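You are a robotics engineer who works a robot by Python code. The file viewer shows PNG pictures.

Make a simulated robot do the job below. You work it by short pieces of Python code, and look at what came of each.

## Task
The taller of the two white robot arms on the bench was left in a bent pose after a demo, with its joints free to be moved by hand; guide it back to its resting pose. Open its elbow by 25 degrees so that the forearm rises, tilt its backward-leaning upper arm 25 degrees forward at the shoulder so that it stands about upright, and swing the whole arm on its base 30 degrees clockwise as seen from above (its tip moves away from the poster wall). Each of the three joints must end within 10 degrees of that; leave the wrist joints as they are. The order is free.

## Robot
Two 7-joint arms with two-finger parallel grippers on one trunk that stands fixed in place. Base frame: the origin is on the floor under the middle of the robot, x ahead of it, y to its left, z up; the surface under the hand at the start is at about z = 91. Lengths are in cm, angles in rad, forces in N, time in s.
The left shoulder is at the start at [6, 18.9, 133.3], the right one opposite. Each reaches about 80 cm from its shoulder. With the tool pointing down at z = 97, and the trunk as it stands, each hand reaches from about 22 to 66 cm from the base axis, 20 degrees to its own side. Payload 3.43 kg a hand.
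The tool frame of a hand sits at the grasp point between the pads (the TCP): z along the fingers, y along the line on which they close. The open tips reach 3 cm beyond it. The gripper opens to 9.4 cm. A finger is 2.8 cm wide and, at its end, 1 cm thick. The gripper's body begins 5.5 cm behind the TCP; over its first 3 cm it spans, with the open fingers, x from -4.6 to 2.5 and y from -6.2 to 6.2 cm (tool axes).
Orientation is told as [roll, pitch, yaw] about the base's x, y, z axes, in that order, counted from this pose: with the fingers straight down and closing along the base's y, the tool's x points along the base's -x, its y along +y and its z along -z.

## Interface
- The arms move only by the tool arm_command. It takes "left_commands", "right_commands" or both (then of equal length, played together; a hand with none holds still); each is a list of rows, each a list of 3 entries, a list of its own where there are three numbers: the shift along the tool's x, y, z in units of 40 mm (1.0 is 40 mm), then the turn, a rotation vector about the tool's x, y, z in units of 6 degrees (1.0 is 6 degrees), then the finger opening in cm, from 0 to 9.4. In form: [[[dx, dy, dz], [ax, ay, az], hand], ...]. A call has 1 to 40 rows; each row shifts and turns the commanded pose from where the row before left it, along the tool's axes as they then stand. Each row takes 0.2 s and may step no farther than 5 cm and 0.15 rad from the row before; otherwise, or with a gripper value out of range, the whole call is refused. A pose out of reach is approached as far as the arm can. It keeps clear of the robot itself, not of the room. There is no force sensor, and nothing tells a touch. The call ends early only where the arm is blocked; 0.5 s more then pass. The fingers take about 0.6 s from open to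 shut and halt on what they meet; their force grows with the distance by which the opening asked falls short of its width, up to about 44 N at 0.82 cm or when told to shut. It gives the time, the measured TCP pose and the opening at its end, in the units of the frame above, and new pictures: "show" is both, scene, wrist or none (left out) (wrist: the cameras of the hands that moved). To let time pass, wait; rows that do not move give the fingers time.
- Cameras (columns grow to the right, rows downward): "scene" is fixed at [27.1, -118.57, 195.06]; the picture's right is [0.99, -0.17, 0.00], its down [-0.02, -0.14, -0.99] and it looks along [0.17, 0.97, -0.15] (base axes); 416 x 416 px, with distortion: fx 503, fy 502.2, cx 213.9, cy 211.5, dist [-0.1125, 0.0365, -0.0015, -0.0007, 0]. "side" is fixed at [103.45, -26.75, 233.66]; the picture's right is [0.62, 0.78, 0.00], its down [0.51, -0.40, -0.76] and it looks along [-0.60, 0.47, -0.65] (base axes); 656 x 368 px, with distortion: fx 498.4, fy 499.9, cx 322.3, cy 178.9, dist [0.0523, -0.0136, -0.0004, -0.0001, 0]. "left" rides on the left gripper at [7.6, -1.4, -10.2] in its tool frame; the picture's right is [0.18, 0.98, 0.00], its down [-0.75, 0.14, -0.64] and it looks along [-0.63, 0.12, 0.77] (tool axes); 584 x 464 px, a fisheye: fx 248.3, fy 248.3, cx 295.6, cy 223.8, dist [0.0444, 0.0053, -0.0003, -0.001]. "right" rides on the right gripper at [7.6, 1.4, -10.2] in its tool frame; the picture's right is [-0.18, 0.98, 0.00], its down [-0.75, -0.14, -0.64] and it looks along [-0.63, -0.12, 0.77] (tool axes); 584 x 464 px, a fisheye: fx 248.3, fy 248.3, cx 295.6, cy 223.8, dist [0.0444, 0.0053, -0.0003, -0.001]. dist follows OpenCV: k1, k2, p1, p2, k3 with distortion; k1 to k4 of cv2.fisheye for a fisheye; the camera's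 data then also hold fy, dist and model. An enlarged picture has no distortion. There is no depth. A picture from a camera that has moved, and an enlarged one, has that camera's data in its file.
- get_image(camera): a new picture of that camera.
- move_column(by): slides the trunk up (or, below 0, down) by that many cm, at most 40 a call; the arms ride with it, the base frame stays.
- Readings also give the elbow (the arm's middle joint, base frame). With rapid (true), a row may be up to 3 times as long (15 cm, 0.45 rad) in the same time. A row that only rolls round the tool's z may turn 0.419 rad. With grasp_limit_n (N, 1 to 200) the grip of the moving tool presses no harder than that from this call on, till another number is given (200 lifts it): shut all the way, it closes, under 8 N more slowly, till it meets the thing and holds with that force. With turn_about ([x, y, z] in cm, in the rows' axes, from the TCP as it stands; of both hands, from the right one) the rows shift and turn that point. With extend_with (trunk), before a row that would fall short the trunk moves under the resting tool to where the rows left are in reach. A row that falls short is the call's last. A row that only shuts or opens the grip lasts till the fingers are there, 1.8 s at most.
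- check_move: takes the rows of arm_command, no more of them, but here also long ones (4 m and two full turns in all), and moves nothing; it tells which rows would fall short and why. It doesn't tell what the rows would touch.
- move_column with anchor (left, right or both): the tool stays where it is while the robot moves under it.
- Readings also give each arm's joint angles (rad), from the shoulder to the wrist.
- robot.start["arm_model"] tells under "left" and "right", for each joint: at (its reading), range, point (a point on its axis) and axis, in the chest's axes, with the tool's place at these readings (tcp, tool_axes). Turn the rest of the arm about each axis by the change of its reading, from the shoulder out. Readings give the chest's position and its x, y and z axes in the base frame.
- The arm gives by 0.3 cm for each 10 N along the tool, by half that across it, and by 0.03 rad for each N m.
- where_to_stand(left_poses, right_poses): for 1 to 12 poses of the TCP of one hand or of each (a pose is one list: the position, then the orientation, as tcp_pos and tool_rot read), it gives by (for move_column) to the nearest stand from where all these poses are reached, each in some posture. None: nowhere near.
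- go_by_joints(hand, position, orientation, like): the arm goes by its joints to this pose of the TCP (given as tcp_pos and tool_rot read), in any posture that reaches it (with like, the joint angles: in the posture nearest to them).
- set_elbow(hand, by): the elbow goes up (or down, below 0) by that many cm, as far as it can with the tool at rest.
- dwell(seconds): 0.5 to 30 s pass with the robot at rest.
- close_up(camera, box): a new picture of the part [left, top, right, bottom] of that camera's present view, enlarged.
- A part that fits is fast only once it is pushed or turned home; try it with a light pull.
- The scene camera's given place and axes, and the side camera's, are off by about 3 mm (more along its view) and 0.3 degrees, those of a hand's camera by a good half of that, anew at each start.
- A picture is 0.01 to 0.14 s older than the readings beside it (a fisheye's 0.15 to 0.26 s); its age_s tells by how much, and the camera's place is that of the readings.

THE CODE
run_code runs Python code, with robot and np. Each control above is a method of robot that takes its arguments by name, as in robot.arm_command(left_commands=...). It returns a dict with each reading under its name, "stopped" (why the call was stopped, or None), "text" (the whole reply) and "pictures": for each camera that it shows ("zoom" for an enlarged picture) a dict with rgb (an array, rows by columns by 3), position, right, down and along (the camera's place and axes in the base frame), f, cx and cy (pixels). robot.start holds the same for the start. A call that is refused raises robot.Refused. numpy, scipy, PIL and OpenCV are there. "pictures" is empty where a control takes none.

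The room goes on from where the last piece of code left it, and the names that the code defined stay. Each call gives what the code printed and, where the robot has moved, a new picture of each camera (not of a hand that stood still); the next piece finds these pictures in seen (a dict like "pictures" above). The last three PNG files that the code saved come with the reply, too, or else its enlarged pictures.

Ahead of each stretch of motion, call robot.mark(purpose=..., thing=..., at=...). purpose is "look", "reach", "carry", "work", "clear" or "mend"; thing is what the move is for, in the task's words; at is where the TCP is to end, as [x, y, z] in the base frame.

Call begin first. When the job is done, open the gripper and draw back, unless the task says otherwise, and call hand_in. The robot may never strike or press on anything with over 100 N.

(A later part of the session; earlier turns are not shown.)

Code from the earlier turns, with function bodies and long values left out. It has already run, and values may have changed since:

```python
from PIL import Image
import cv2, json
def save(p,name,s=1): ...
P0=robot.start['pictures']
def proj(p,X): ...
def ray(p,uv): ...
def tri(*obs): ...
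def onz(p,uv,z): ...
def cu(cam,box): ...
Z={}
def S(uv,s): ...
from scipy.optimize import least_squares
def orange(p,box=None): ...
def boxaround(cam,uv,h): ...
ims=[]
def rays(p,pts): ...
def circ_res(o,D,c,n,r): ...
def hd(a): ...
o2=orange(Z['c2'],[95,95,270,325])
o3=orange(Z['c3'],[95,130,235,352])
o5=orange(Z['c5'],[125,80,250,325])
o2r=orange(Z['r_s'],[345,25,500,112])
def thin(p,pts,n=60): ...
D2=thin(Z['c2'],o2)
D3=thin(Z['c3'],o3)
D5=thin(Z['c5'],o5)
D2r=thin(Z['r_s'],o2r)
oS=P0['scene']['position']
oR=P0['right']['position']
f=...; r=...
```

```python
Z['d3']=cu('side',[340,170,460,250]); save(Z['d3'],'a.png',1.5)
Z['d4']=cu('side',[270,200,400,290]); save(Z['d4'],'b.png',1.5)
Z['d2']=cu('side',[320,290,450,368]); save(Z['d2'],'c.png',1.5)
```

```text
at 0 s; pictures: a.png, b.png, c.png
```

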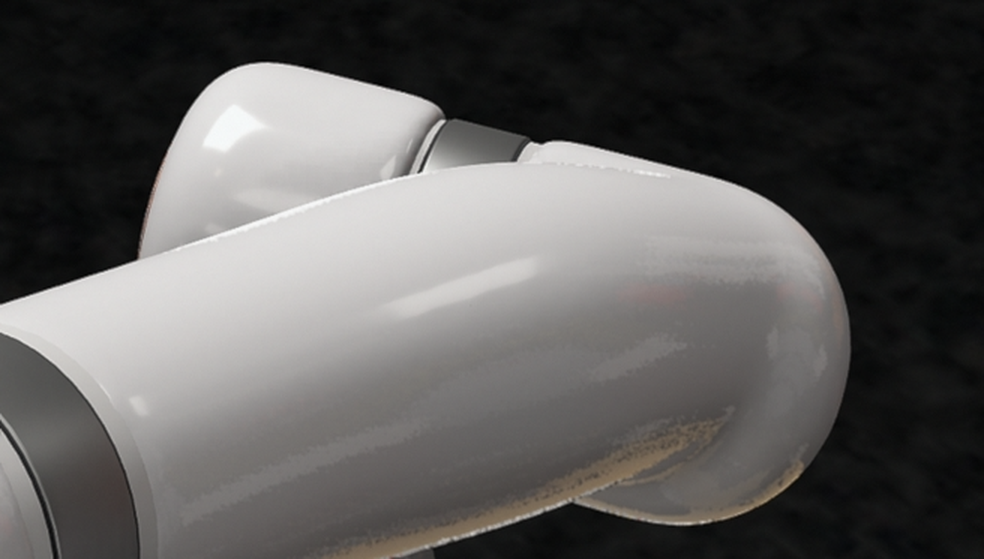

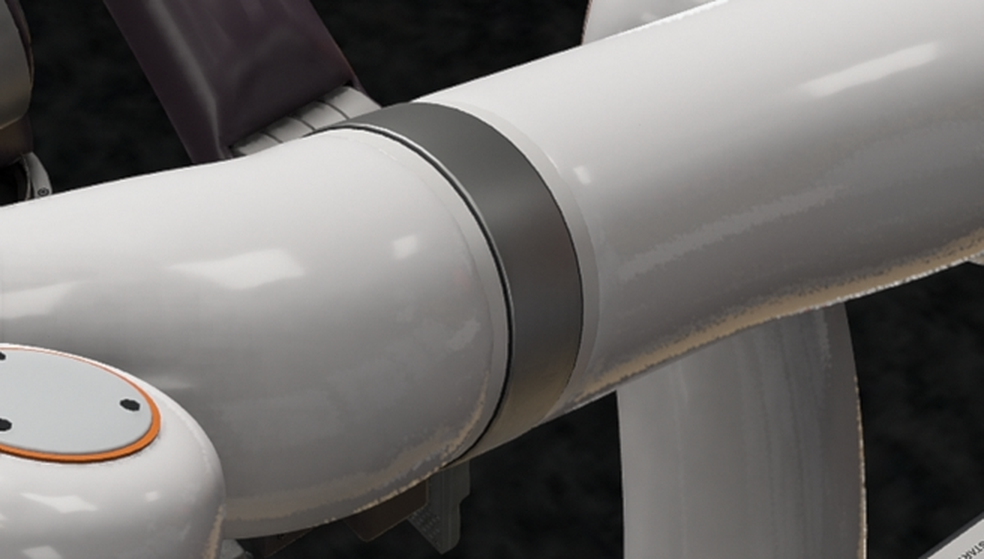

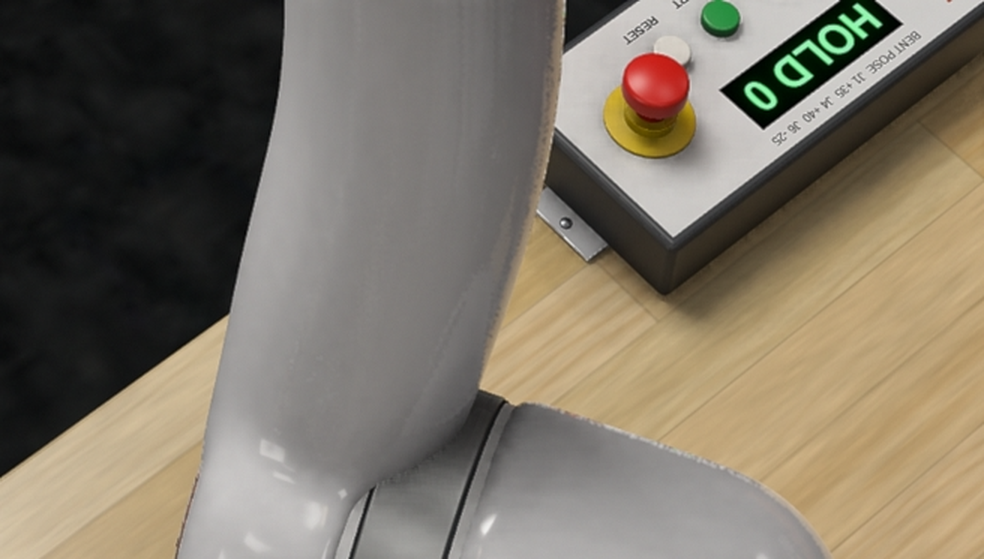

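```python
def ob(k,s,pts): return (Z[k]['position'],rays(Z[k],[S(q,s) for q in pts]))
def cres(obs,c,n,r):
    # distance (cm) of the rays to the circle
    n=n/np.linalg.norm(n);a=np.cross(n,[0.1,0.2,1]);a/=np.linalg.norm(a);b=np.cross(n,a)
    out=[]
    for o,D in obs:
        t=np.linspace(0,2*np.pi,361)
        C=c+r*(np.cos(t)[:,None]*a+np.sin(t)[:,None]*b)-o
        Cn=C/np.linalg.norm(C,axis=1)[:,None]
        i=np.argmax(D@Cn.T,axis=1); T=-np.sin(t[i])[:,None]*a+np.cos(t[i])[:,None]*b
        N=np.cross(Cn[i],T);N/=np.linalg.norm(N,axis=1)[:,None]
        out.append(np.sum(N*D,1)*np.linalg.norm(C[i],axis=1))
    return np.concatenate(out)
J3a=[ob('sc_e',2,[(300,293),(330,312),(355,350),(371,400),(376,450),(372,490),(366,512)]),ob('d3',1.5,[(445,121),(432,142),(420,172)])]
J3b=[ob('sc_e',2,[(428,435),(424,465),(413,497),(398,522),(382,538)]),ob('d3',1.5,[(530,139),(516,160)])]
J4w=[ob('d4',1.5,[(330,127),(360,124),(400,138),(440,170),(475,215),(497,260),(510,320),(508,380),(490,425),(470,452)]),ob('sc_e',2,[(625,45),(600,70),(580,105),(573,150),(582,195),(610,242),(650,275),(700,298),(750,298)])]
J4e=[ob('d4',1.5,[(420,102),(470,115),(520,155),(560,215),(580,280),(580,350),(560,400)]),ob('sc_e',2,[(580,78),(556,112),(545,160),(548,210),(572,262),(615,300),(670,319),(720,315)])]
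J2a=[ob('sc_s',2,[(402,256),(435,285),(465,335),(485,395),(490,450),(480,505),(460,533)]),ob('d2',1.5,[(372,490),(355,540)])]
J2b=[ob('sc_s',2,[(405,218),(450,238),(495,285),(525,345),(540,410),(535,470),(515,505)]),ob('d2',1.5,[(505,402),(480,460),(447,550)])]
B=np.array([68.,20.,0]); up=np.array([0,0,1.])
def frame(h): 
    n=hd(h); return np.array([n[1],-n[0],0]),n
def loc(X,h=np.radians(30.8)):
    f,n=frame(h); X=np.array(X)-B; return np.array([X@f,X@n,X[2]]).round(2)
def f2(x):
    n=hd(x[3]);return np.r_[cres(J2a,x[:3],n,x[4]),cres(J2b,x[:3]+n*x[5],n,x[4]),cres([(oS,D2[::3])],x[:3]-n*x[6],n,x[7])]
r=least_squares(f2,[63,17,129,.54,5.5,2.5,7,3.2]);print('J2',r.x.round(2),np.degrees(r.x[3]),loc(r.x[:3]),np.std(r.fun))
def f3(x):
    n=hd(x[3]);return np.r_[cres(J3a,x[:3],n,x[4]),cres(J3b,x[:3]+n*x[5],n,x[4]),cres([(oS,D3[::3])],x[:3]-n*x[6],n,x[7])]
r=least_squares(f3,[52,33,162,.54,5,2.5,7,3]);print('J3',r.x.round(2),np.degrees(r.x[3]),loc(r.x[:3]),np.std(r.fun))
def f4(x):
    n=hd(x[3])*np.cos(x[6])+up*np.sin(x[6]);return np.r_[cres(J4w,x[:3],n,x[4]),cres(J4e,x[:3]-n*x[5],n,x[4])]
r=least_squares(f4,[62,10,173,-1,4.5,2.5,.4]);print('J4',r.x.round(2),np.degrees(r.x[[3,6]]),loc(r.x[:3]),np.std(r.fun))
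```

```text
J2 [ 62.06  18.56 127.98   0.51   5.83   2.85   5.38   3.35] 29.415280355993637 [ -1.8   -5.84 127.98] 0.12350809132463987
J3 [ 51.95  32.61 161.77   0.53   5.06   2.47   7.48   2.93] 30.46585590024441 [-19.05  -7.33 161.77] 0.04584426094047506
J4 [ 6.1250e+01  4.8900e+00  1.7565e+02 -1.3800e+00  4.9600e+00  2.4300e+00
  1.5000e-01] [-79.10290855   8.36881812] [  9.53 -13.54 175.65] 0.2919010212781085
at 0 s; pictures: none, as the robot has not moved
```

```python
for x0 in [[62,10,173,-1,4.5,2.5,.4],[63,15,172,-1.03,4.5,2.5,.3],[65,15,170,-1.03,4.5,2.5,.3],[66,13,171,-1.03,4.5,2.5,.2]]:
    r=least_squares(f4,x0);print('J4',r.x.round(2),np.degrees(r.x[[3,6]]),loc(r.x[:3]),np.std(r.fun))
print(r.fun.round(2))
print(tri((Z['d4'],S((455,290),1.5)),(Z['sc_e'],S((690,170),2))))
for x0 in [[63,17,129,.54,5.5,2.5,7,3.2],[62.5,16.7,129.2,.54,5.5,2.5,7,3.2]]:
    r=least_squares(f2,x0);print('J2',r.x.round(2),np.degrees(r.x[3]),loc(r.x[:3]),np.std(r.fun))
print(r.fun.round(2))
```

```text
J4 [ 6.1250e+01  4.8900e+00  1.7565e+02 -1.3800e+00  4.9600e+00  2.4300e+00
  1.5000e-01] [-79.10290855   8.36881812] [  9.53 -13.54 175.65] 0.2919010212781085
J4 [ 6.1250e+01  4.8900e+00  1.7565e+02 -1.3800e+00  4.9600e+00  2.4300e+00
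  1.5000e-01] [-79.09625261   8.36869774] [  9.53 -13.54 175.65] 0.29190129738723325
J4 [ 6.1250e+01  4.8900e+00  1.7565e+02 -1.3800e+00  4.9600e+00  2.4200e+00
  1.5000e-01] [-79.11693696   8.31980608] [  9.52 -13.53 175.65] 0.29191520673155363
J4 [ 6.1250e+01  4.8900e+00  1.7564e+02 -1.3800e+00  4.9600e+00  2.4300e+00
  1.5000e-01] [-79.092194     8.42626889] [  9.53 -13.54 175.64] 0.29191389191895906
[-0.56 -0.2   0.05  0.14  0.16  0.12 -0.01 -0.09 -0.07  0.14  0.04  0.2
  0.34  0.31  0.14 -0.17 -0.48 -0.57 -0.61 -0.69 -0.24  0.    0.12  0.16
  0.26  0.47 -0.22  0.05  0.19  0.31  0.33  0.22  0.11  0.  ]
(array([ 61.33,   7.75, 174.39]), [0.73, 0.73])
J2 [ 62.06  18.56 127.98   0.51   5.83   2.85   5.38   3.35] 29.415280355993637 [ -1.8   -5.84 127.98] 0.12350809132463987
J2 [ 62.06  18.56 127.98   0.51   5.83   2.85   5.38   3.35] 29.415288185268853 [ -1.8   -5.84 127.98] 0.12350809133413368
[-0.08 -0.16 -0.13 -0.11 -0.09 -0.1  -0.04 -0.21 -0.27  0.05  0.14  0.15
  0.15  0.09  0.04  0.07  0.51  0.11 -0.17 -0.02 -0.01  0.01  0.04  0.
 -0.02 -0.02 -0.02 -0.02 -0.01 -0.01  0.    0.02  0.03  0.02  0.   -0.01
 -0.02 -0.02]
at 0 s; pictures: none, as the robot has not moved
```

```python
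from PIL import ImageDraw
def circle(c,n,r,N=72):
    n=np.array(n,float);n/=np.linalg.norm(n);a=np.cross(n,[0.1,0.2,1]);a/=np.linalg.norm(a);b=np.cross(n,a);t=np.linspace(0,2*np.pi,N+1)
    return np.array(c)+r*(np.cos(t)[:,None]*a+np.sin(t)[:,None]*b)
def overlay(p,curves,name=None,s=1,pts=()):
    im=Image.fromarray(p['rgb']).resize((int(p['rgb'].shape[1]*s),int(p['rgb'].shape[0]*s)),Image.LANCZOS);d=ImageDraw.Draw(im)
    cols=['red','lime','cyan','yellow','magenta','blue']
    for i,c in enumerate(curves):
        uv=(proj(p,c)+.5)*s-.5; d.line([tuple(q) for q in uv],fill=cols[i%6],width=1)
    for q in pts: d.ellipse([q[0]-2,q[1]-2,q[0]+2,q[1]+2],outline='blue')
    if name: im.save(name)
    return im
r=least_squares(f4,[62,10,173,-1,4.5,2.5,.4]);x=r.x;n=hd(x[3])*np.cos(x[6])+up*np.sin(x[6])
cv=[circle(x[:3],n,x[4]),circle(x[:3]-n*x[5],n,x[4])]
overlay(Z['d4'],cv,'a.png',1.5);overlay(Z['sc_e'],cv,'b.png',2)
Z['c4']=cu('scene',[215,185,285,255]);overlay(Z['c4'],[],'c.png',2)
```

```text
at 0 s; pictures: a.png, b.png, c.png
```

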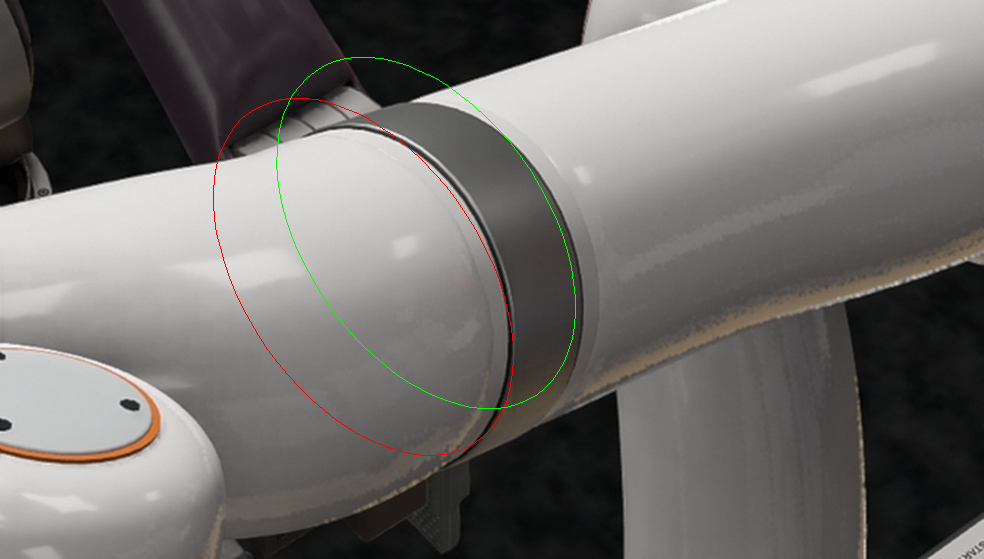

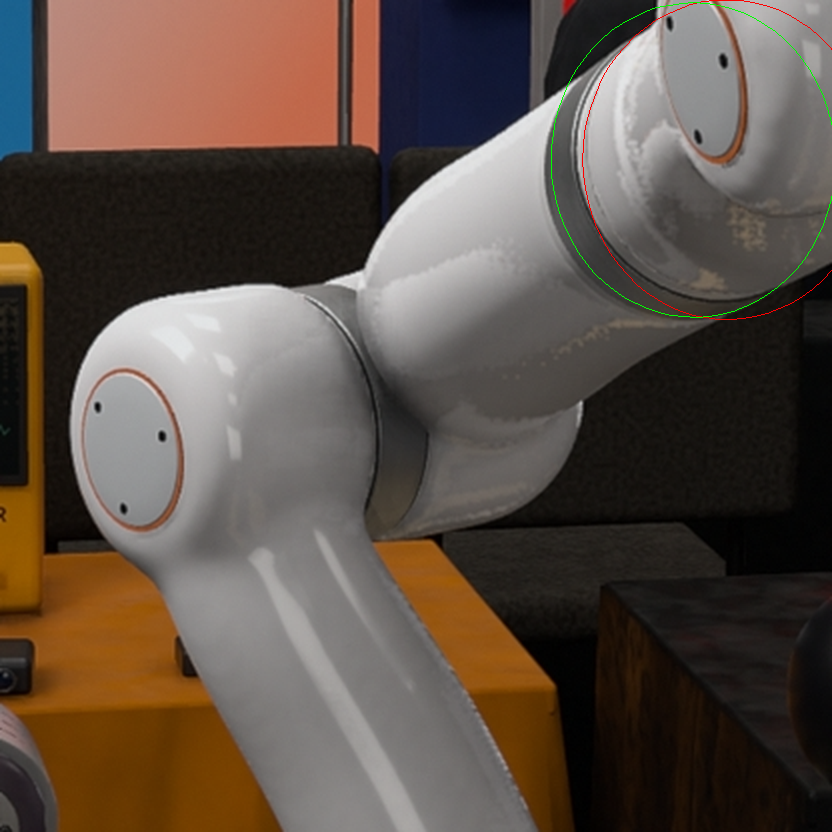

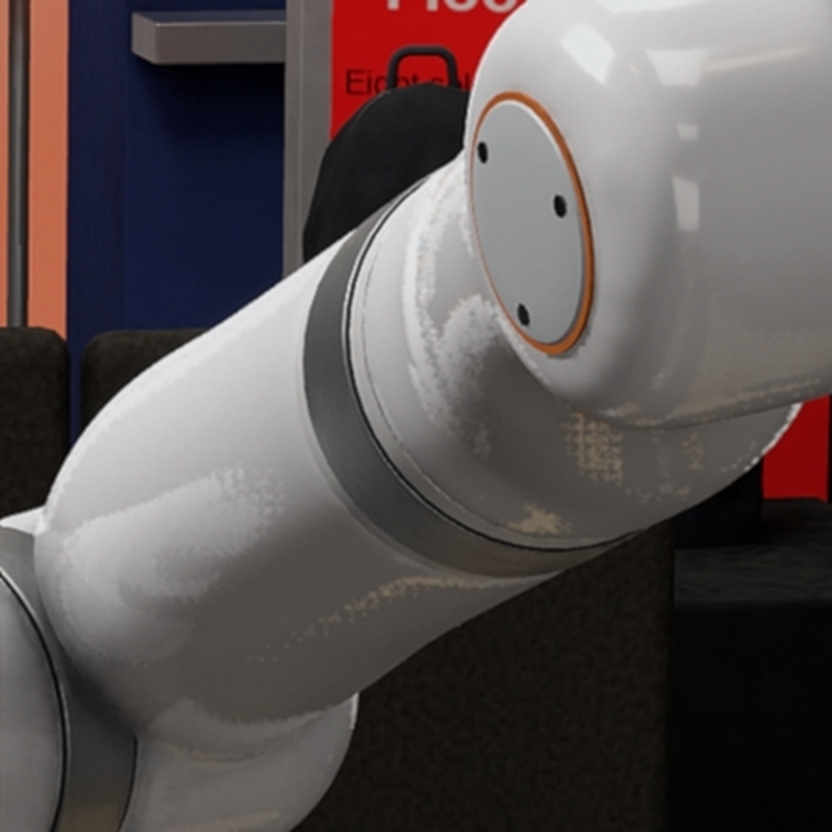

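```python
Z['pl']=cu('left',[420,105,545,205]); save(Z['pl'],'a.png',1.5)
Z['pd']=cu('side',[380,245,490,335]); save(Z['pd'],'b.png',1.5)
Z['pc']=cu('scene',[140,356,200,416]); save(Z['pc'],'c.png',2)
```

```text
at 0 s; pictures: a.png, b.png, c.png
```

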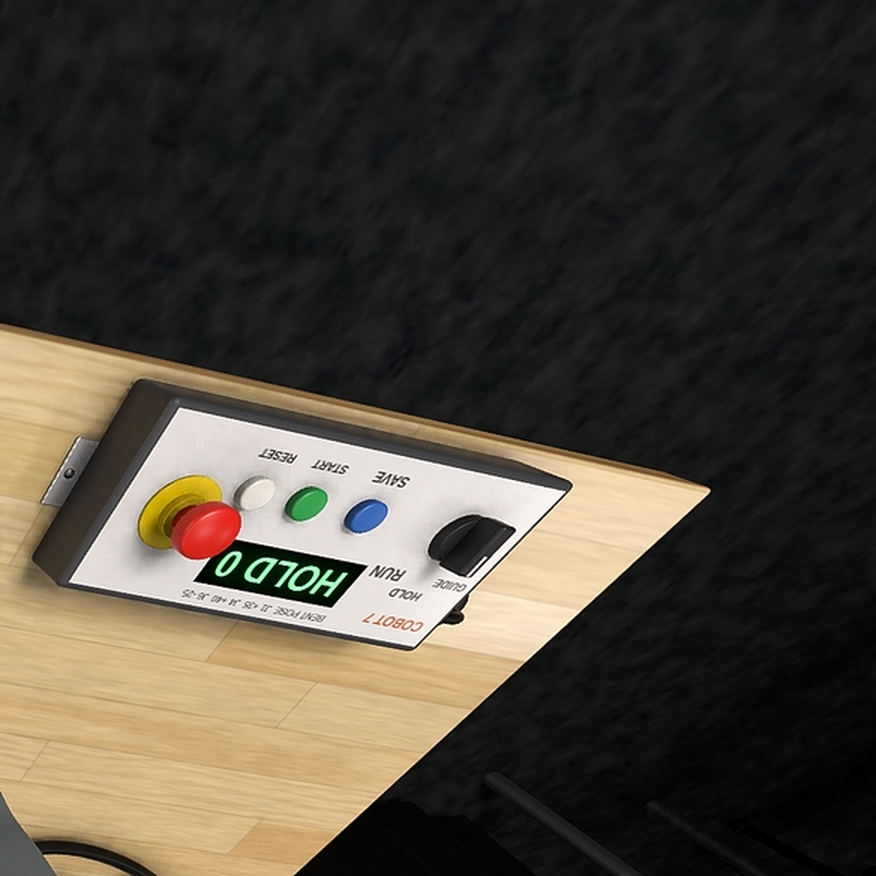

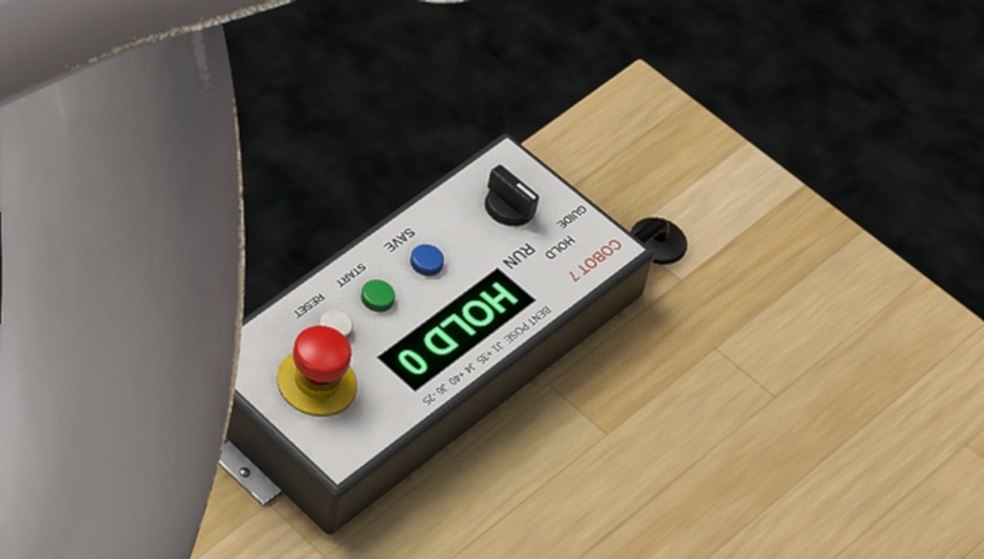

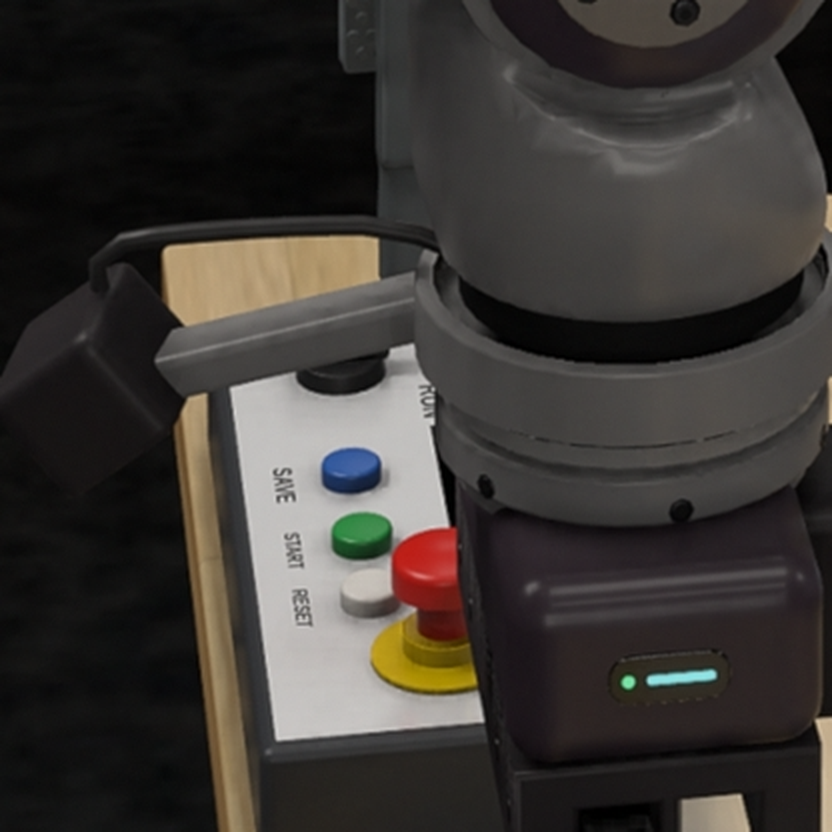

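```python
Z['me1']=cu('scene',[10,225,200,415]); save(Z['me1'],'a.png',2.5)
Z['me2']=cu('side',[40,100,330,368]); save(Z['me2'],'b.png',2)
Z['w5']=cu('side',[170,215,310,368]); save(Z['w5'],'c.png',2)
```

```text
at 0 s; pictures: a.png, b.png, c.png
```

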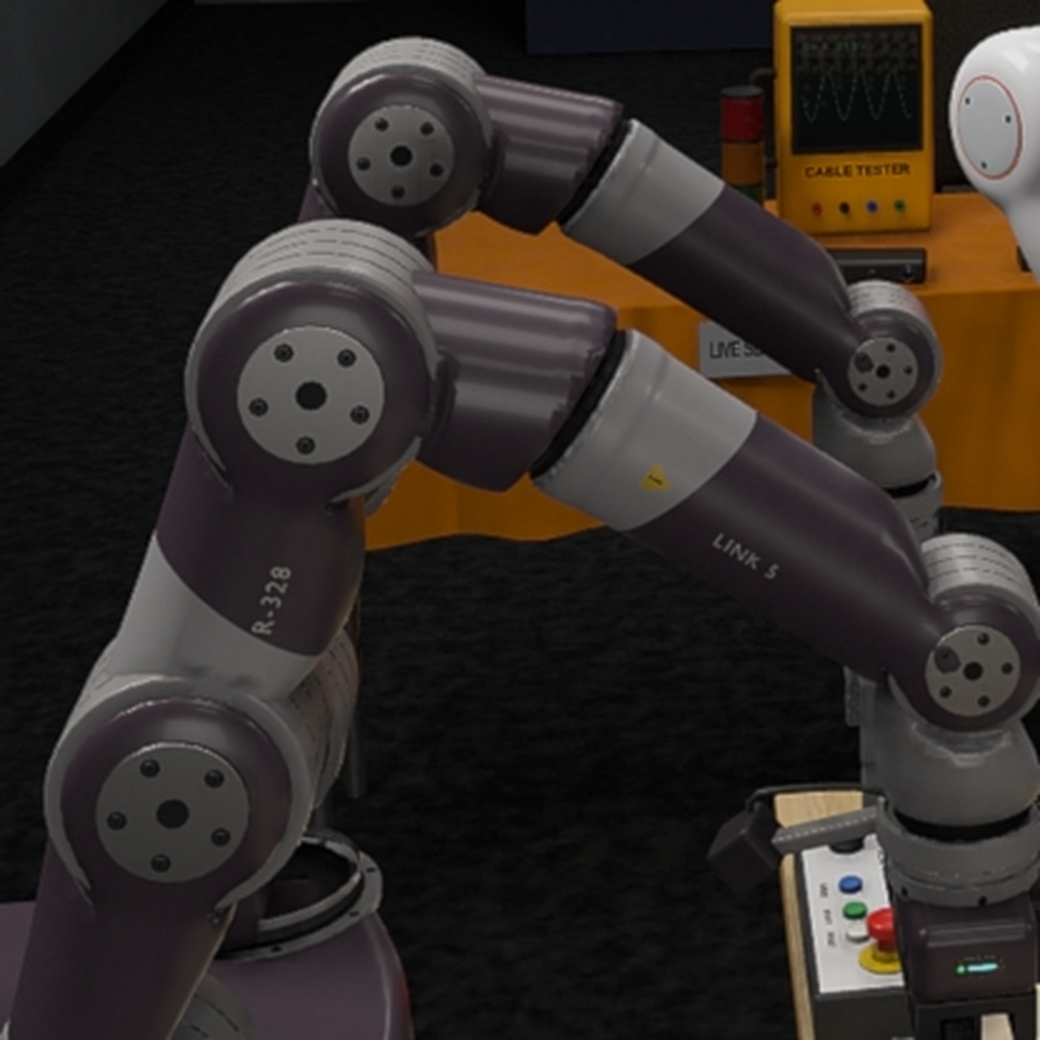

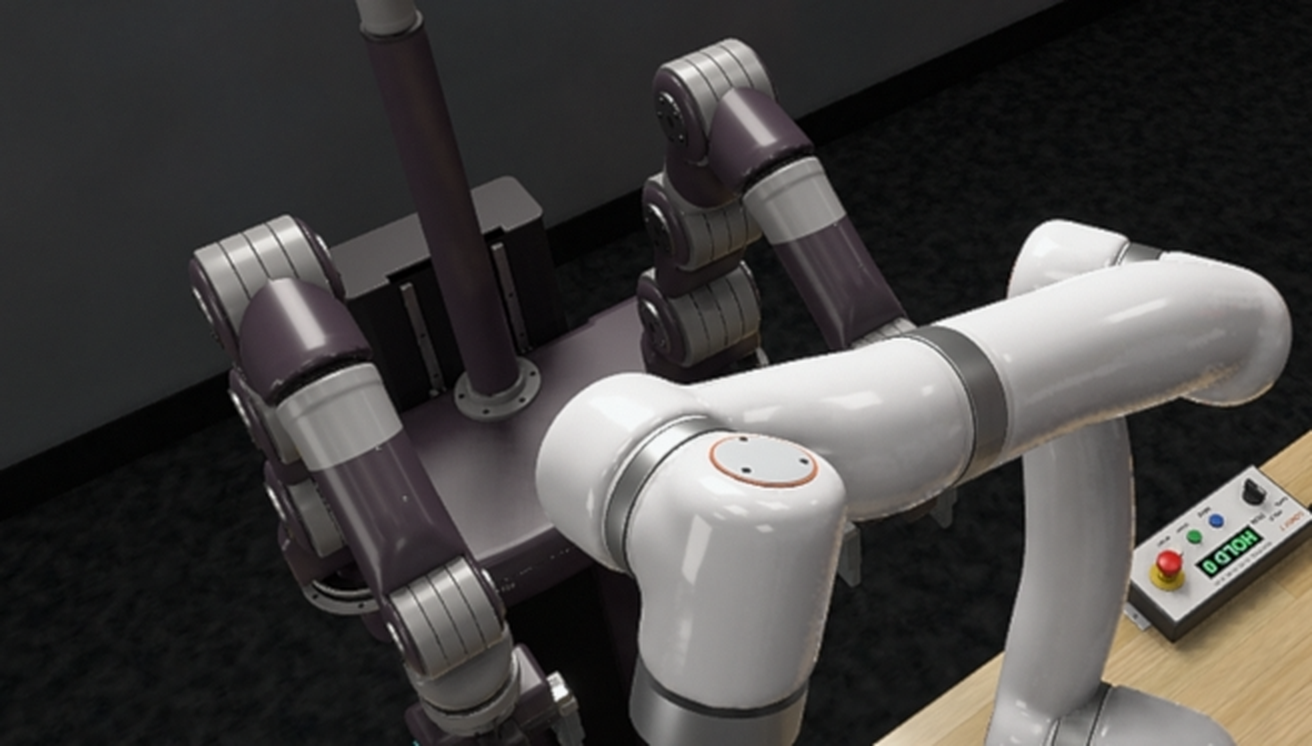

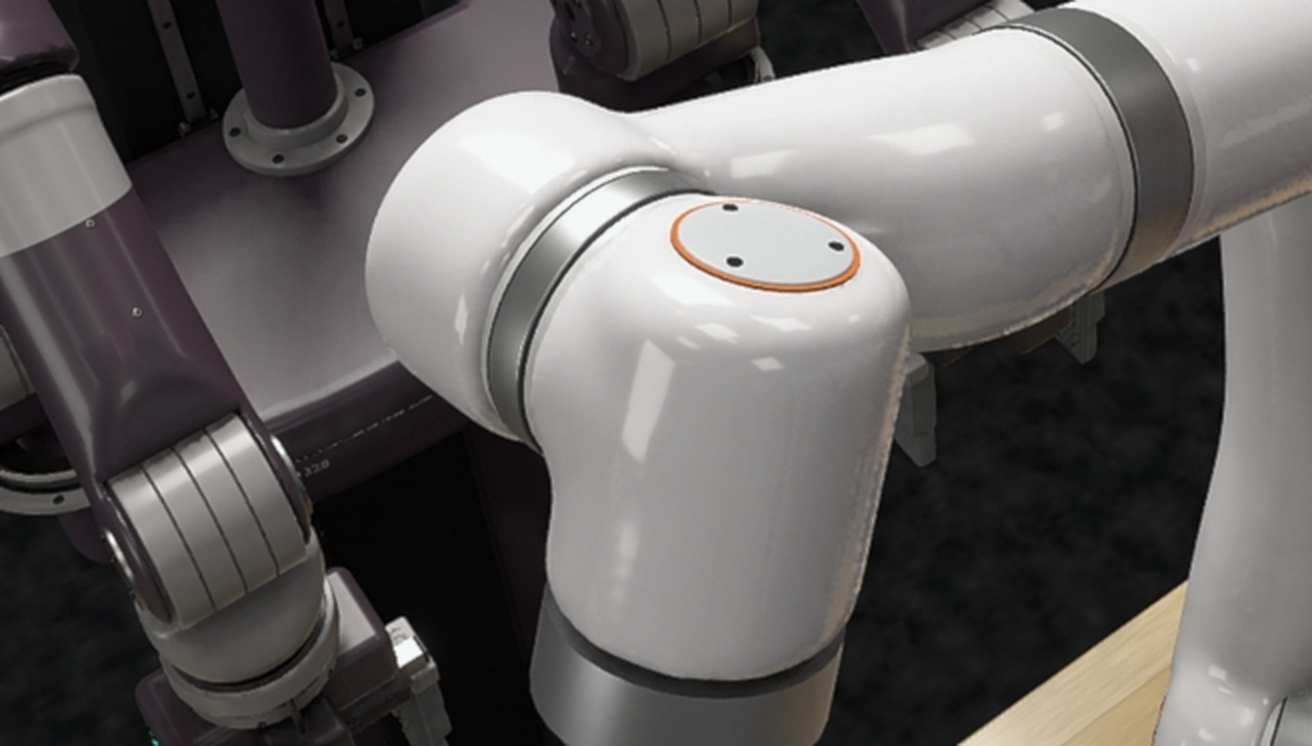

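```python
from scipy.spatial.transform import Rotation as Rot
camof={}
for k,p in Z.items():
    for c in P0:
        if np.allclose(p['position'],P0[c]['position'],atol=0.3): camof[k]=c
cams=['scene','side','left','right']
def corr(p,d):
    q=dict(p);R=Rot.from_rotvec(d[:3]).as_matrix()
    for a in ['right','down','along']: q[a]=R@p[a]
    q['position']=p['position']+d[3:];return q
sc={'pl':1.5,'pd':1.5,'pc':2,'r_b':1.5,'l_b':1.5,'r_s':1.5,'sc_s':2,'me1':2.5,'me2':2}
free=[[('pl',368,515),('pd',427,257),('pc',351,463)],[('pl',308,502),('pd',378,293),('pc',362,528)],[('pl',179,407),('pc',275,740)],[('pl',70,584),('pd',336,484)],[('pl',567,487),('pd',505,139)],[('pl',710,489),('pd',640,60),('pc',163,246)],[('pl',69,473),('pd',244,471)],
[('r_b',125,314),('l_b',203,162)],[('r_b',462,259),('l_b',657,236)],[('r_b',111,451),('l_b',199,364)],[('r_b',219,333),('l_b',325,233)],[('r_b',375,311),('l_b',536,270)],
[('r_s',581,60),('sc_s',260,498)],[('r_s',587,128),('sc_s',310,433)]]
AM=robot.start['arm_model'];ch=np.array([0.1,0.0,133.25])
known=[('right',3,0,'me1',311,395),('left',3,0,'me1',401,156),('right',5,1,'me1',972,670),('left',5,1,'me1',882,371),('right',2,2,'me1',172,814),('left',3,0,'me2',671,117),('left',2,2,'me2',657,232),('left',1,3,'me2',653,325)]
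X0=np.array([tri(*[(Z[k],S((u,v),sc[k])) for k,u,v in o])[0] for o in free])
def res(x):
    D={c:x[6*i:6*i+6] for i,c in enumerate(cams)};w=x[24:28];X=x[28:].reshape(-1,3);out=[]
    def e(k,u,v,P,sg):
        p=corr(Z[k],D[camof[k]]);o,d=ray(p,S((u,v),sc[k]));return np.cross(d,P-o)/sg
    for o,P in zip(free,X):
        for k,u,v in o: out.append(e(k,u,v,P,0.08))
    for h,j,wi,k,u,v in known:
        P=ch+np.array(AM[h]['point'][j])+np.array([0.05,-w[wi],0]);out.append(e(k,u,v,P,0.12))
    for c in cams:
        s=1 if c in('scene','side') else .6
        out.append(D[c][:3]/(np.radians(.3)*s));out.append(D[c][3:]/(.35*s))
    out.append((w-5)/2)
    return np.concatenate(out)
r=least_squares(res,np.r_[np.zeros(24),[5,4,5,5],X0.ravel()])
DC={c:r.x[6*i:6*i+6] for i,c in enumerate(cams)}
for c in cams: print(c,np.degrees(DC[c][:3]).round(2),DC[c][3:].round(2))
print(r.x[24:28],np.std(r.fun));print(r.x[28:].reshape(-1,3).round(2))
```

```text
scene [-0.24 -0.18 -0.43] [ 0.07 -0.28 -0.01]
side [-0.12 -0.04  0.18] [-0.02 -0.09 -0.11]
left [0.03 0.1  0.04] [-0.14 -0.    0.03]
right [ 0.09 -0.06  0.08] [-0.04  0.12  0.21]
[4.22277203 3.73366863 4.99734334 5.30703055] 0.3658785438238845
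[[ 41.19  66.09  95.27]
 [ 41.18  62.24  95.26]
 [ 38.03  52.2   94.77]
 [ 48.1   52.    95.19]
 [ 37.89  76.16  94.72]
 [ 36.9   90.09  90.61]
 [ 43.03  50.85  91.33]
 [ 60.2   12.6   91.57]
 [ 60.23  27.45  91.54]
 [ 67.47  13.09  92.44]
 [ 61.55  16.73  92.43]
 [ 61.71  23.68  92.41]
 [ 58.22  14.64 125.3 ]
 [ 59.52  12.43 128.76]]
at 0 s; pictures: none, as the robot has not moved
```

```python
ZC={k:corr(Z[k],DC[camof[k]]) for k in camof}
PC={c:corr(P0[c],DC[c]) for c in cams}
def ob(k,s,pts): return (ZC[k]['position'],rays(ZC[k],[S(q,s) for q in pts]))
J3a=[ob('sc_e',2,[(300,293),(330,312),(355,350),(371,400),(376,450),(372,490),(366,512)]),ob('d3',1.5,[(445,121),(432,142),(420,172)])]
J3b=[ob('sc_e',2,[(428,435),(424,465),(413,497),(398,522),(382,538)]),ob('d3',1.5,[(530,139),(516,160)])]
J4w=[ob('d4',1.5,[(330,127),(360,124),(400,138),(440,170),(475,215),(497,260),(510,320),(508,380),(490,425),(470,452)]),ob('sc_e',2,[(625,45),(600,70),(580,105),(573,150),(582,195),(610,242),(650,275),(700,298),(750,298)])]
J4e=[ob('d4',1.5,[(420,102),(470,115),(520,155),(560,215),(580,280),(580,350),(560,400)]),ob('sc_e',2,[(580,78),(556,112),(545,160),(548,210),(572,262),(615,300),(670,319),(720,315)])]
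J2a=[ob('sc_s',2,[(402,256),(435,285),(465,335),(485,395),(490,450),(480,505),(460,533)]),ob('d2',1.5,[(372,490),(355,540)])]
J2b=[ob('sc_s',2,[(405,218),(450,238),(495,285),(525,345),(540,410),(535,470),(515,505)]),ob('d2',1.5,[(505,402),(480,460),(447,550)])]
J5a=[ob('w5',2,[(665,168),(610,180),(550,220),(505,285),(487,360),(497,415)]),ob('sc_w',2,[(350,138),(385,160),(418,215),(437,290),(436,360),(415,412)])]
J5b=[ob('w5',2,[(700,191),(650,202),(590,245),(545,305),(523,380),(530,430)]),ob('sc_w',2,[(400,130),(440,165),(472,225),(486,300),(478,370),(450,405)])]
oS=PC['scene']['position'];oR=PC['right']['position'];oD=PC['side']['position']
D2=thin(ZC['c2'],o2);D3=thin(ZC['c3'],o3);D5=thin(ZC['c5'],o5);D2r=thin(ZC['r_s'],o2r);D6=thin(ZC['c6'],orange(Z['c6']))
B=np.array([67.65,20.05,0])
def loc(X,h=np.radians(30.3)):
    f,n=frame(h); X=np.array(X)-B; return np.array([X@f,X@n,X[2]]).round(2)
np.set_printoptions(suppress=True)
def f2(x):
    n=hd(x[3]);return np.r_[cres(J2a,x[:3],n,x[4]),cres(J2b,x[:3]+n*x[5],n,x[4]),cres([(oS,D2[::3]),(oR,D2r[::3])],x[:3]-n*x[6],n,x[7])]
r=least_squares(f2,[63,17,129,.54,5.5,2.5,7,3.2],loss='soft_l1',f_scale=.1);x2=r.x;print('J2',r.x.round(2),np.degrees(r.x[3]),loc(r.x[:3]),np.std(r.fun))
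r=least_squares(f3,[52,33,162,.54,5,2.5,7,3]);x3=r.x;print('J3',r.x.round(2),np.degrees(r.x[3]),loc(r.x[:3]),np.std(r.fun))
r=least_squares(f4,[62,10,173,-1.3,4.5,2.5,.4]);x4=r.x;print('J4',r.x.round(2),np.degrees(r.x[[3,6]]),loc(r.x[:3]),np.std(r.fun))
def f5(x):
    n=hd(x[3])*np.cos(x[8])+up*np.sin(x[8]);return np.r_[cres(J5a,x[:3],n,x[4]),cres(J5b,x[:3]+n*x[5],n,x[4]),cres([(oS,D5[::3])],x[:3]-n*x[6],n,x[7])]
r=least_squares(f5,[66,-5,180,.2,4.5,2,7,2.7,.13]);x5=r.x;print('J5',r.x.round(2),np.degrees(r.x[[3,8]]),loc(r.x[:3]),np.std(r.fun))
```

```text
J2 [ 63.47  17.54 127.66   0.53   5.7    2.65   5.67   3.26] 30.437317258881514 [  0.05  -4.88 127.66] 0.05263866559440785
J3 [ 52.96  30.31 161.58   0.53   4.99   2.43   7.42   2.9 ] 30.114905678158134 [-16.27  -7.51 161.58] 0.03057467707504846
J4 [ 61.76   4.39 175.22  -1.43   4.49   2.88   0.4 ] [-81.77315957  22.71319634] [ 10.55 -12.99 175.22] 0.04520215900287031
J5 [ 62.99 -10.57 181.06   0.19   3.95   1.46   6.24   2.42   0.14] [11.0620334   7.73559997] [ 24.08 -19.47 181.06] 0.030265605528265693
at 0 s; pictures: none, as the robot has not moved
```

```python
def cuc(cam,box): return corr(cu(cam,box),DC[cam])
ZC['ua']=cuc('scene',[175,245,295,365]); 
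ZC['ub']=cuc('side',[300,240,440,368]);
H0=np.radians(30.3)
def W(l,h=H0):
    f,n=frame(h); l=np.array(l,float); return B+l[...,0:1]*f+l[...,1:2]*n+l[...,2:3]*up
overlay(ZC['ua'],[],'a.png',2.4);overlay(ZC['ub'],[],'b.png',2)
```

```text
at 0 s; pictures: a.png, b.png
```

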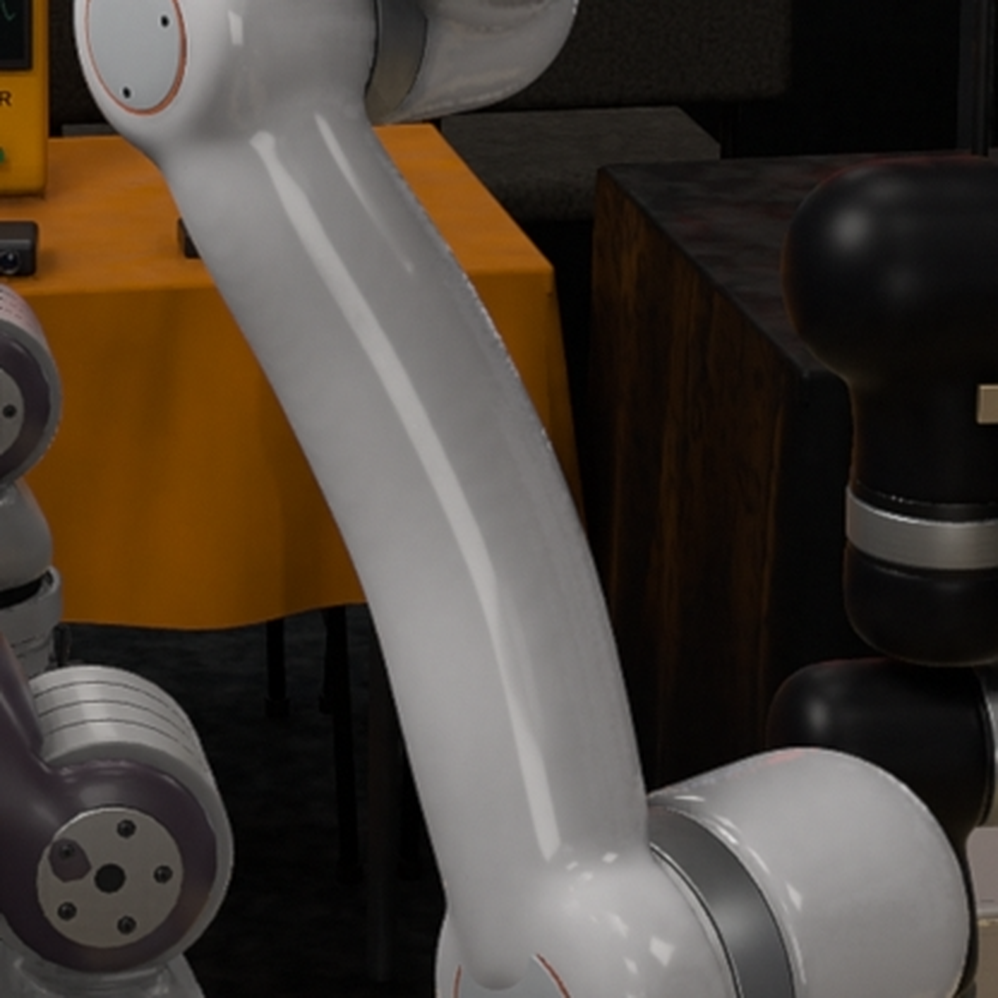

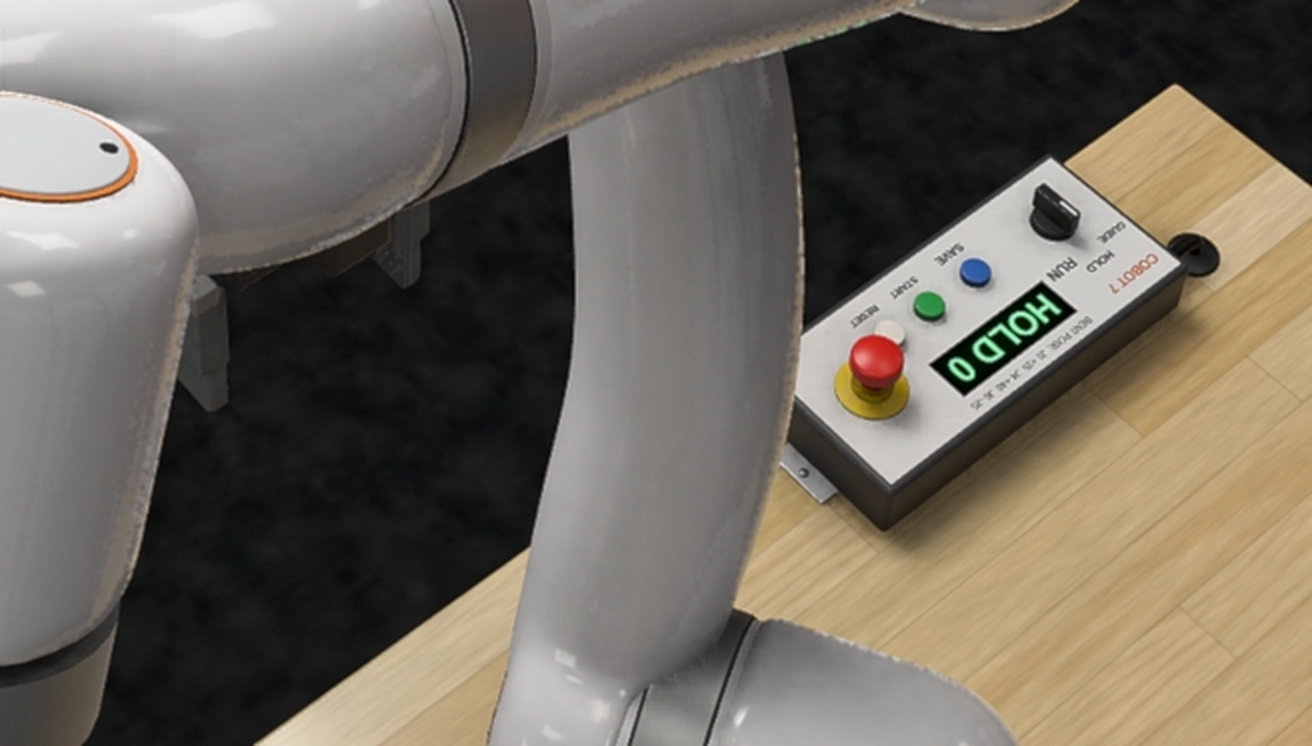

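```python
UA=[ob('ua',2.4,[(175,195),(215,280),(262,365),(305,455),(345,540),(378,635),(403,730),(428,830),(395,165),(440,235),(485,310),(530,400),(570,490),(600,580),(622,680),(640,780)]),
    ob('ub',2,[(570,150),(575,230),(574,330),(560,420),(541,510),(522,600),(786,70),(799,150),(803,240),(799,350),(778,450),(750,550)]),
    ob('r_s',1.5,[(875,130),(800,292),(875,330)])]
SH=np.array([0.0,0,127.66]);q20=np.arctan2(-16.3,33.92);L1=37.6
def ua_axes(q2): return np.array([np.sin(q2),0,np.cos(q2)]),np.array([np.cos(q2),0,-np.sin(q2)])
def ua_line(x,t,q2=q20,h=H0):
    a,b=ua_axes(q2);u=t-.5
    return W(SH+np.outer(t*L1,a)+np.outer(x[0]+x[1]*u+x[2]*u*u,b)+np.outer(x[3]+x[4]*u+x[5]*u*u,[0,1,0]),h), x[6]+x[7]*u+x[8]*u*u
def tube_res(obs,C,R):
    out=[]
    for o,D in obs:
        d=np.linalg.norm(np.cross((C-o)[None],D[:,None]),axis=2)-R[None];out.append(d.min(1))
    return np.concatenate(out)
tt=np.linspace(0,1,400)
r=least_squares(lambda x:tube_res(UA,*ua_line(x,tt)),[0,0,0,-9,-3,0,3.5,0,0]);xu=r.x;print(xu.round(2),r.fun.round(2))
for t in [.3,.4,.5,.6,.7,.8,1]:
    C,R=ua_line(xu,np.array([t]));print(t,C.round(1),loc(C[0]),R.round(2))
# forearm
FA=[ob('c4',2,[(130,382),(200,333),(270,285),(330,243),(400,672),(450,633),(520,595)]),ob('d3',1.5,[(20,297),(140,258),(300,208),(420,542),(520,516)]),ob('d4',1.5,[(480,85),(580,46),(700,7),(600,396),(700,353),(800,312),(900,283)])]
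d4=hd(x4[3])*np.cos(x4[6])+up*np.sin(x4[6])
def fa_line(x,t):
    e1=np.cross(d4,up);e1/=np.linalg.norm(e1);e2=np.cross(e1,d4)
    return x4[:3]-np.outer(t,d4)+np.outer(x[0]+x[1]*t/20,e1)+np.outer(x[2]+x[3]*t/20,e2), x[4]+x[5]*t/20
r=least_squares(lambda x:tube_res(FA,*fa_line(x,np.linspace(2,30,300))),[0,0,0,0,4.3,0]);xf=r.x;print(xf.round(2),r.fun.round(2))
for t in [3,8,13,18,25,30]:
    C,R=fa_line(xf,np.array([t]));print(t,C.round(1),loc(C[0]),R.round(2))
```

```text
[  0.1    0.21  -1.18  -6.87  -5.26 -15.17   4.21  -0.22  -3.65] [-0.14  0.15  0.08  0.05 -0.1  -0.05  0.11  0.15  0.03 -0.03 -0.   -0.01
  0.07  0.06 -0.08 -0.09  0.08 -0.06 -0.19 -0.05  0.02 -0.2  -0.07  0.04
  0.03  0.07 -0.13 -0.16  0.07  0.23  0.1 ]
0.3 [[ 59.6  21.  137.8]] [ -4.87  -6.42 137.83] [4.11]
0.4 [[ 58.8  22.3 141.2]] [ -6.45  -6.49 141.25] [4.2]
0.5 [[ 57.7  23.5 144.6]] [ -8.05  -6.87 144.65] [4.21]
0.6 [[ 56.3  24.6 148. ]] [ -9.67  -7.54 148.04] [4.15]
0.7 [[ 54.6  25.5 151.4]] [-11.31  -8.52 151.43] [4.02]
0.8 [[ 52.6  26.3 154.8]] [-12.98  -9.81 154.8 ] [3.82]
1 [[ 47.9  27.5 161.5]] [-16.37 -13.29 161.51] [3.19]
[ 0.02 -0.31  0.14  0.05  4.26  0.5 ] [ 0.04  0.06  0.06  0.08  0.09 -0.04  0.1   0.04  0.02 -0.06 -0.22  0.08
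 -0.17 -0.03 -0.06  0.04 -0.06 -0.13  0.13]
3 [[ 61.4   7.2 174.2]] [  7.94 -11.9  174.19] [4.34]
8 [[ 60.8  11.8 172.3]] [  3.69 -10.09 172.28] [4.46]
13 [[ 60.2  16.3 170.4]] [ -0.55  -8.29 170.36] [4.59]
18 [[ 59.6  20.9 168.4]] [ -4.8   -6.48 168.44] [4.71]
25 [[ 58.8  27.3 165.8]] [-10.75  -3.95 165.75] [4.89]
30 [[ 58.2  31.9 163.8]] [-15.    -2.14 163.84] [5.01]
at 0 s; pictures: none, as the robot has not moved
```

```python
def ua_res2(x):
    C,R=ua_line(np.r_[x[:8],0],tt);a,b=ua_axes(q20);f,n=frame(H0);bw=b[0]*f+b[2]*up
    T=np.gradient(C,axis=0);T/=np.linalg.norm(T,axis=1)[:,None];out=[]
    sw=np.cross(T,bw);sw/=np.linalg.norm(sw,axis=1)[:,None]
    for o,D in UA:
        V=(C-o)[None]-((C-o)[None]*D[:,None]).sum(2)[...,None]*D[:,None]
        dd=np.linalg.norm(V,axis=2);N=V/dd[...,None]
        cb=(N@bw)**2;cs=((N*sw[None]).sum(2))**2
        h=R[None]*np.sqrt((cb*x[8]**2+cs)/(cb+cs))
        out.append((dd-h).min(1))
    return np.concatenate(out)
r=least_squares(ua_res2,np.r_[xu[:8],1.]);xe=r.x;print(xe.round(2),r.fun.round(2))
for t in [.3,.4,.5,.6,.7,.8]:
    C,R=ua_line(np.r_[xe[:8],0],np.array([t]));print(t,C.round(1),loc(C[0]),R.round(2),(R*xe[8]).round(2))
Z['o']=cu('right',[0,170,130,340]);save(Z['o'],'a.png',1.5)
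z=cu('right',[300,85,390,135]);save(z['rgb'][::-1,::-1].copy(),'b.png')
```

```text
[  0.06   0.47  -0.4   -6.9   -5.33 -13.51   4.05  -0.03   1.01] [-0.35  0.07  0.08  0.12 -0.01  0.03  0.14  0.08 -0.31 -0.15  0.05  0.15
  0.27  0.21 -0.07 -0.31  0.1   0.04 -0.05  0.07  0.07 -0.29 -0.15  0.1
  0.19  0.25 -0.03 -0.25 -0.14  0.07  0.03]
0.3 [[ 59.7  21.1 137.8]] [ -4.93  -6.38 137.81] [4.06] [4.11]
0.4 [[ 58.8  22.4 141.2]] [ -6.5   -6.5  141.22] [4.06] [4.1]
0.5 [[ 57.6  23.5 144.6]] [ -8.08  -6.9  144.63] [4.05] [4.1]
0.6 [[ 56.2  24.6 148. ]] [ -9.67  -7.57 148.04] [4.05] [4.1]
0.7 [[ 54.6  25.5 151.4]] [-11.27  -8.51 151.44] [4.05] [4.09]
0.8 [[ 52.8  26.3 154.8]] [-12.88  -9.71 154.85] [4.04] [4.09]
at 0 s; pictures: a.png, b.png
```

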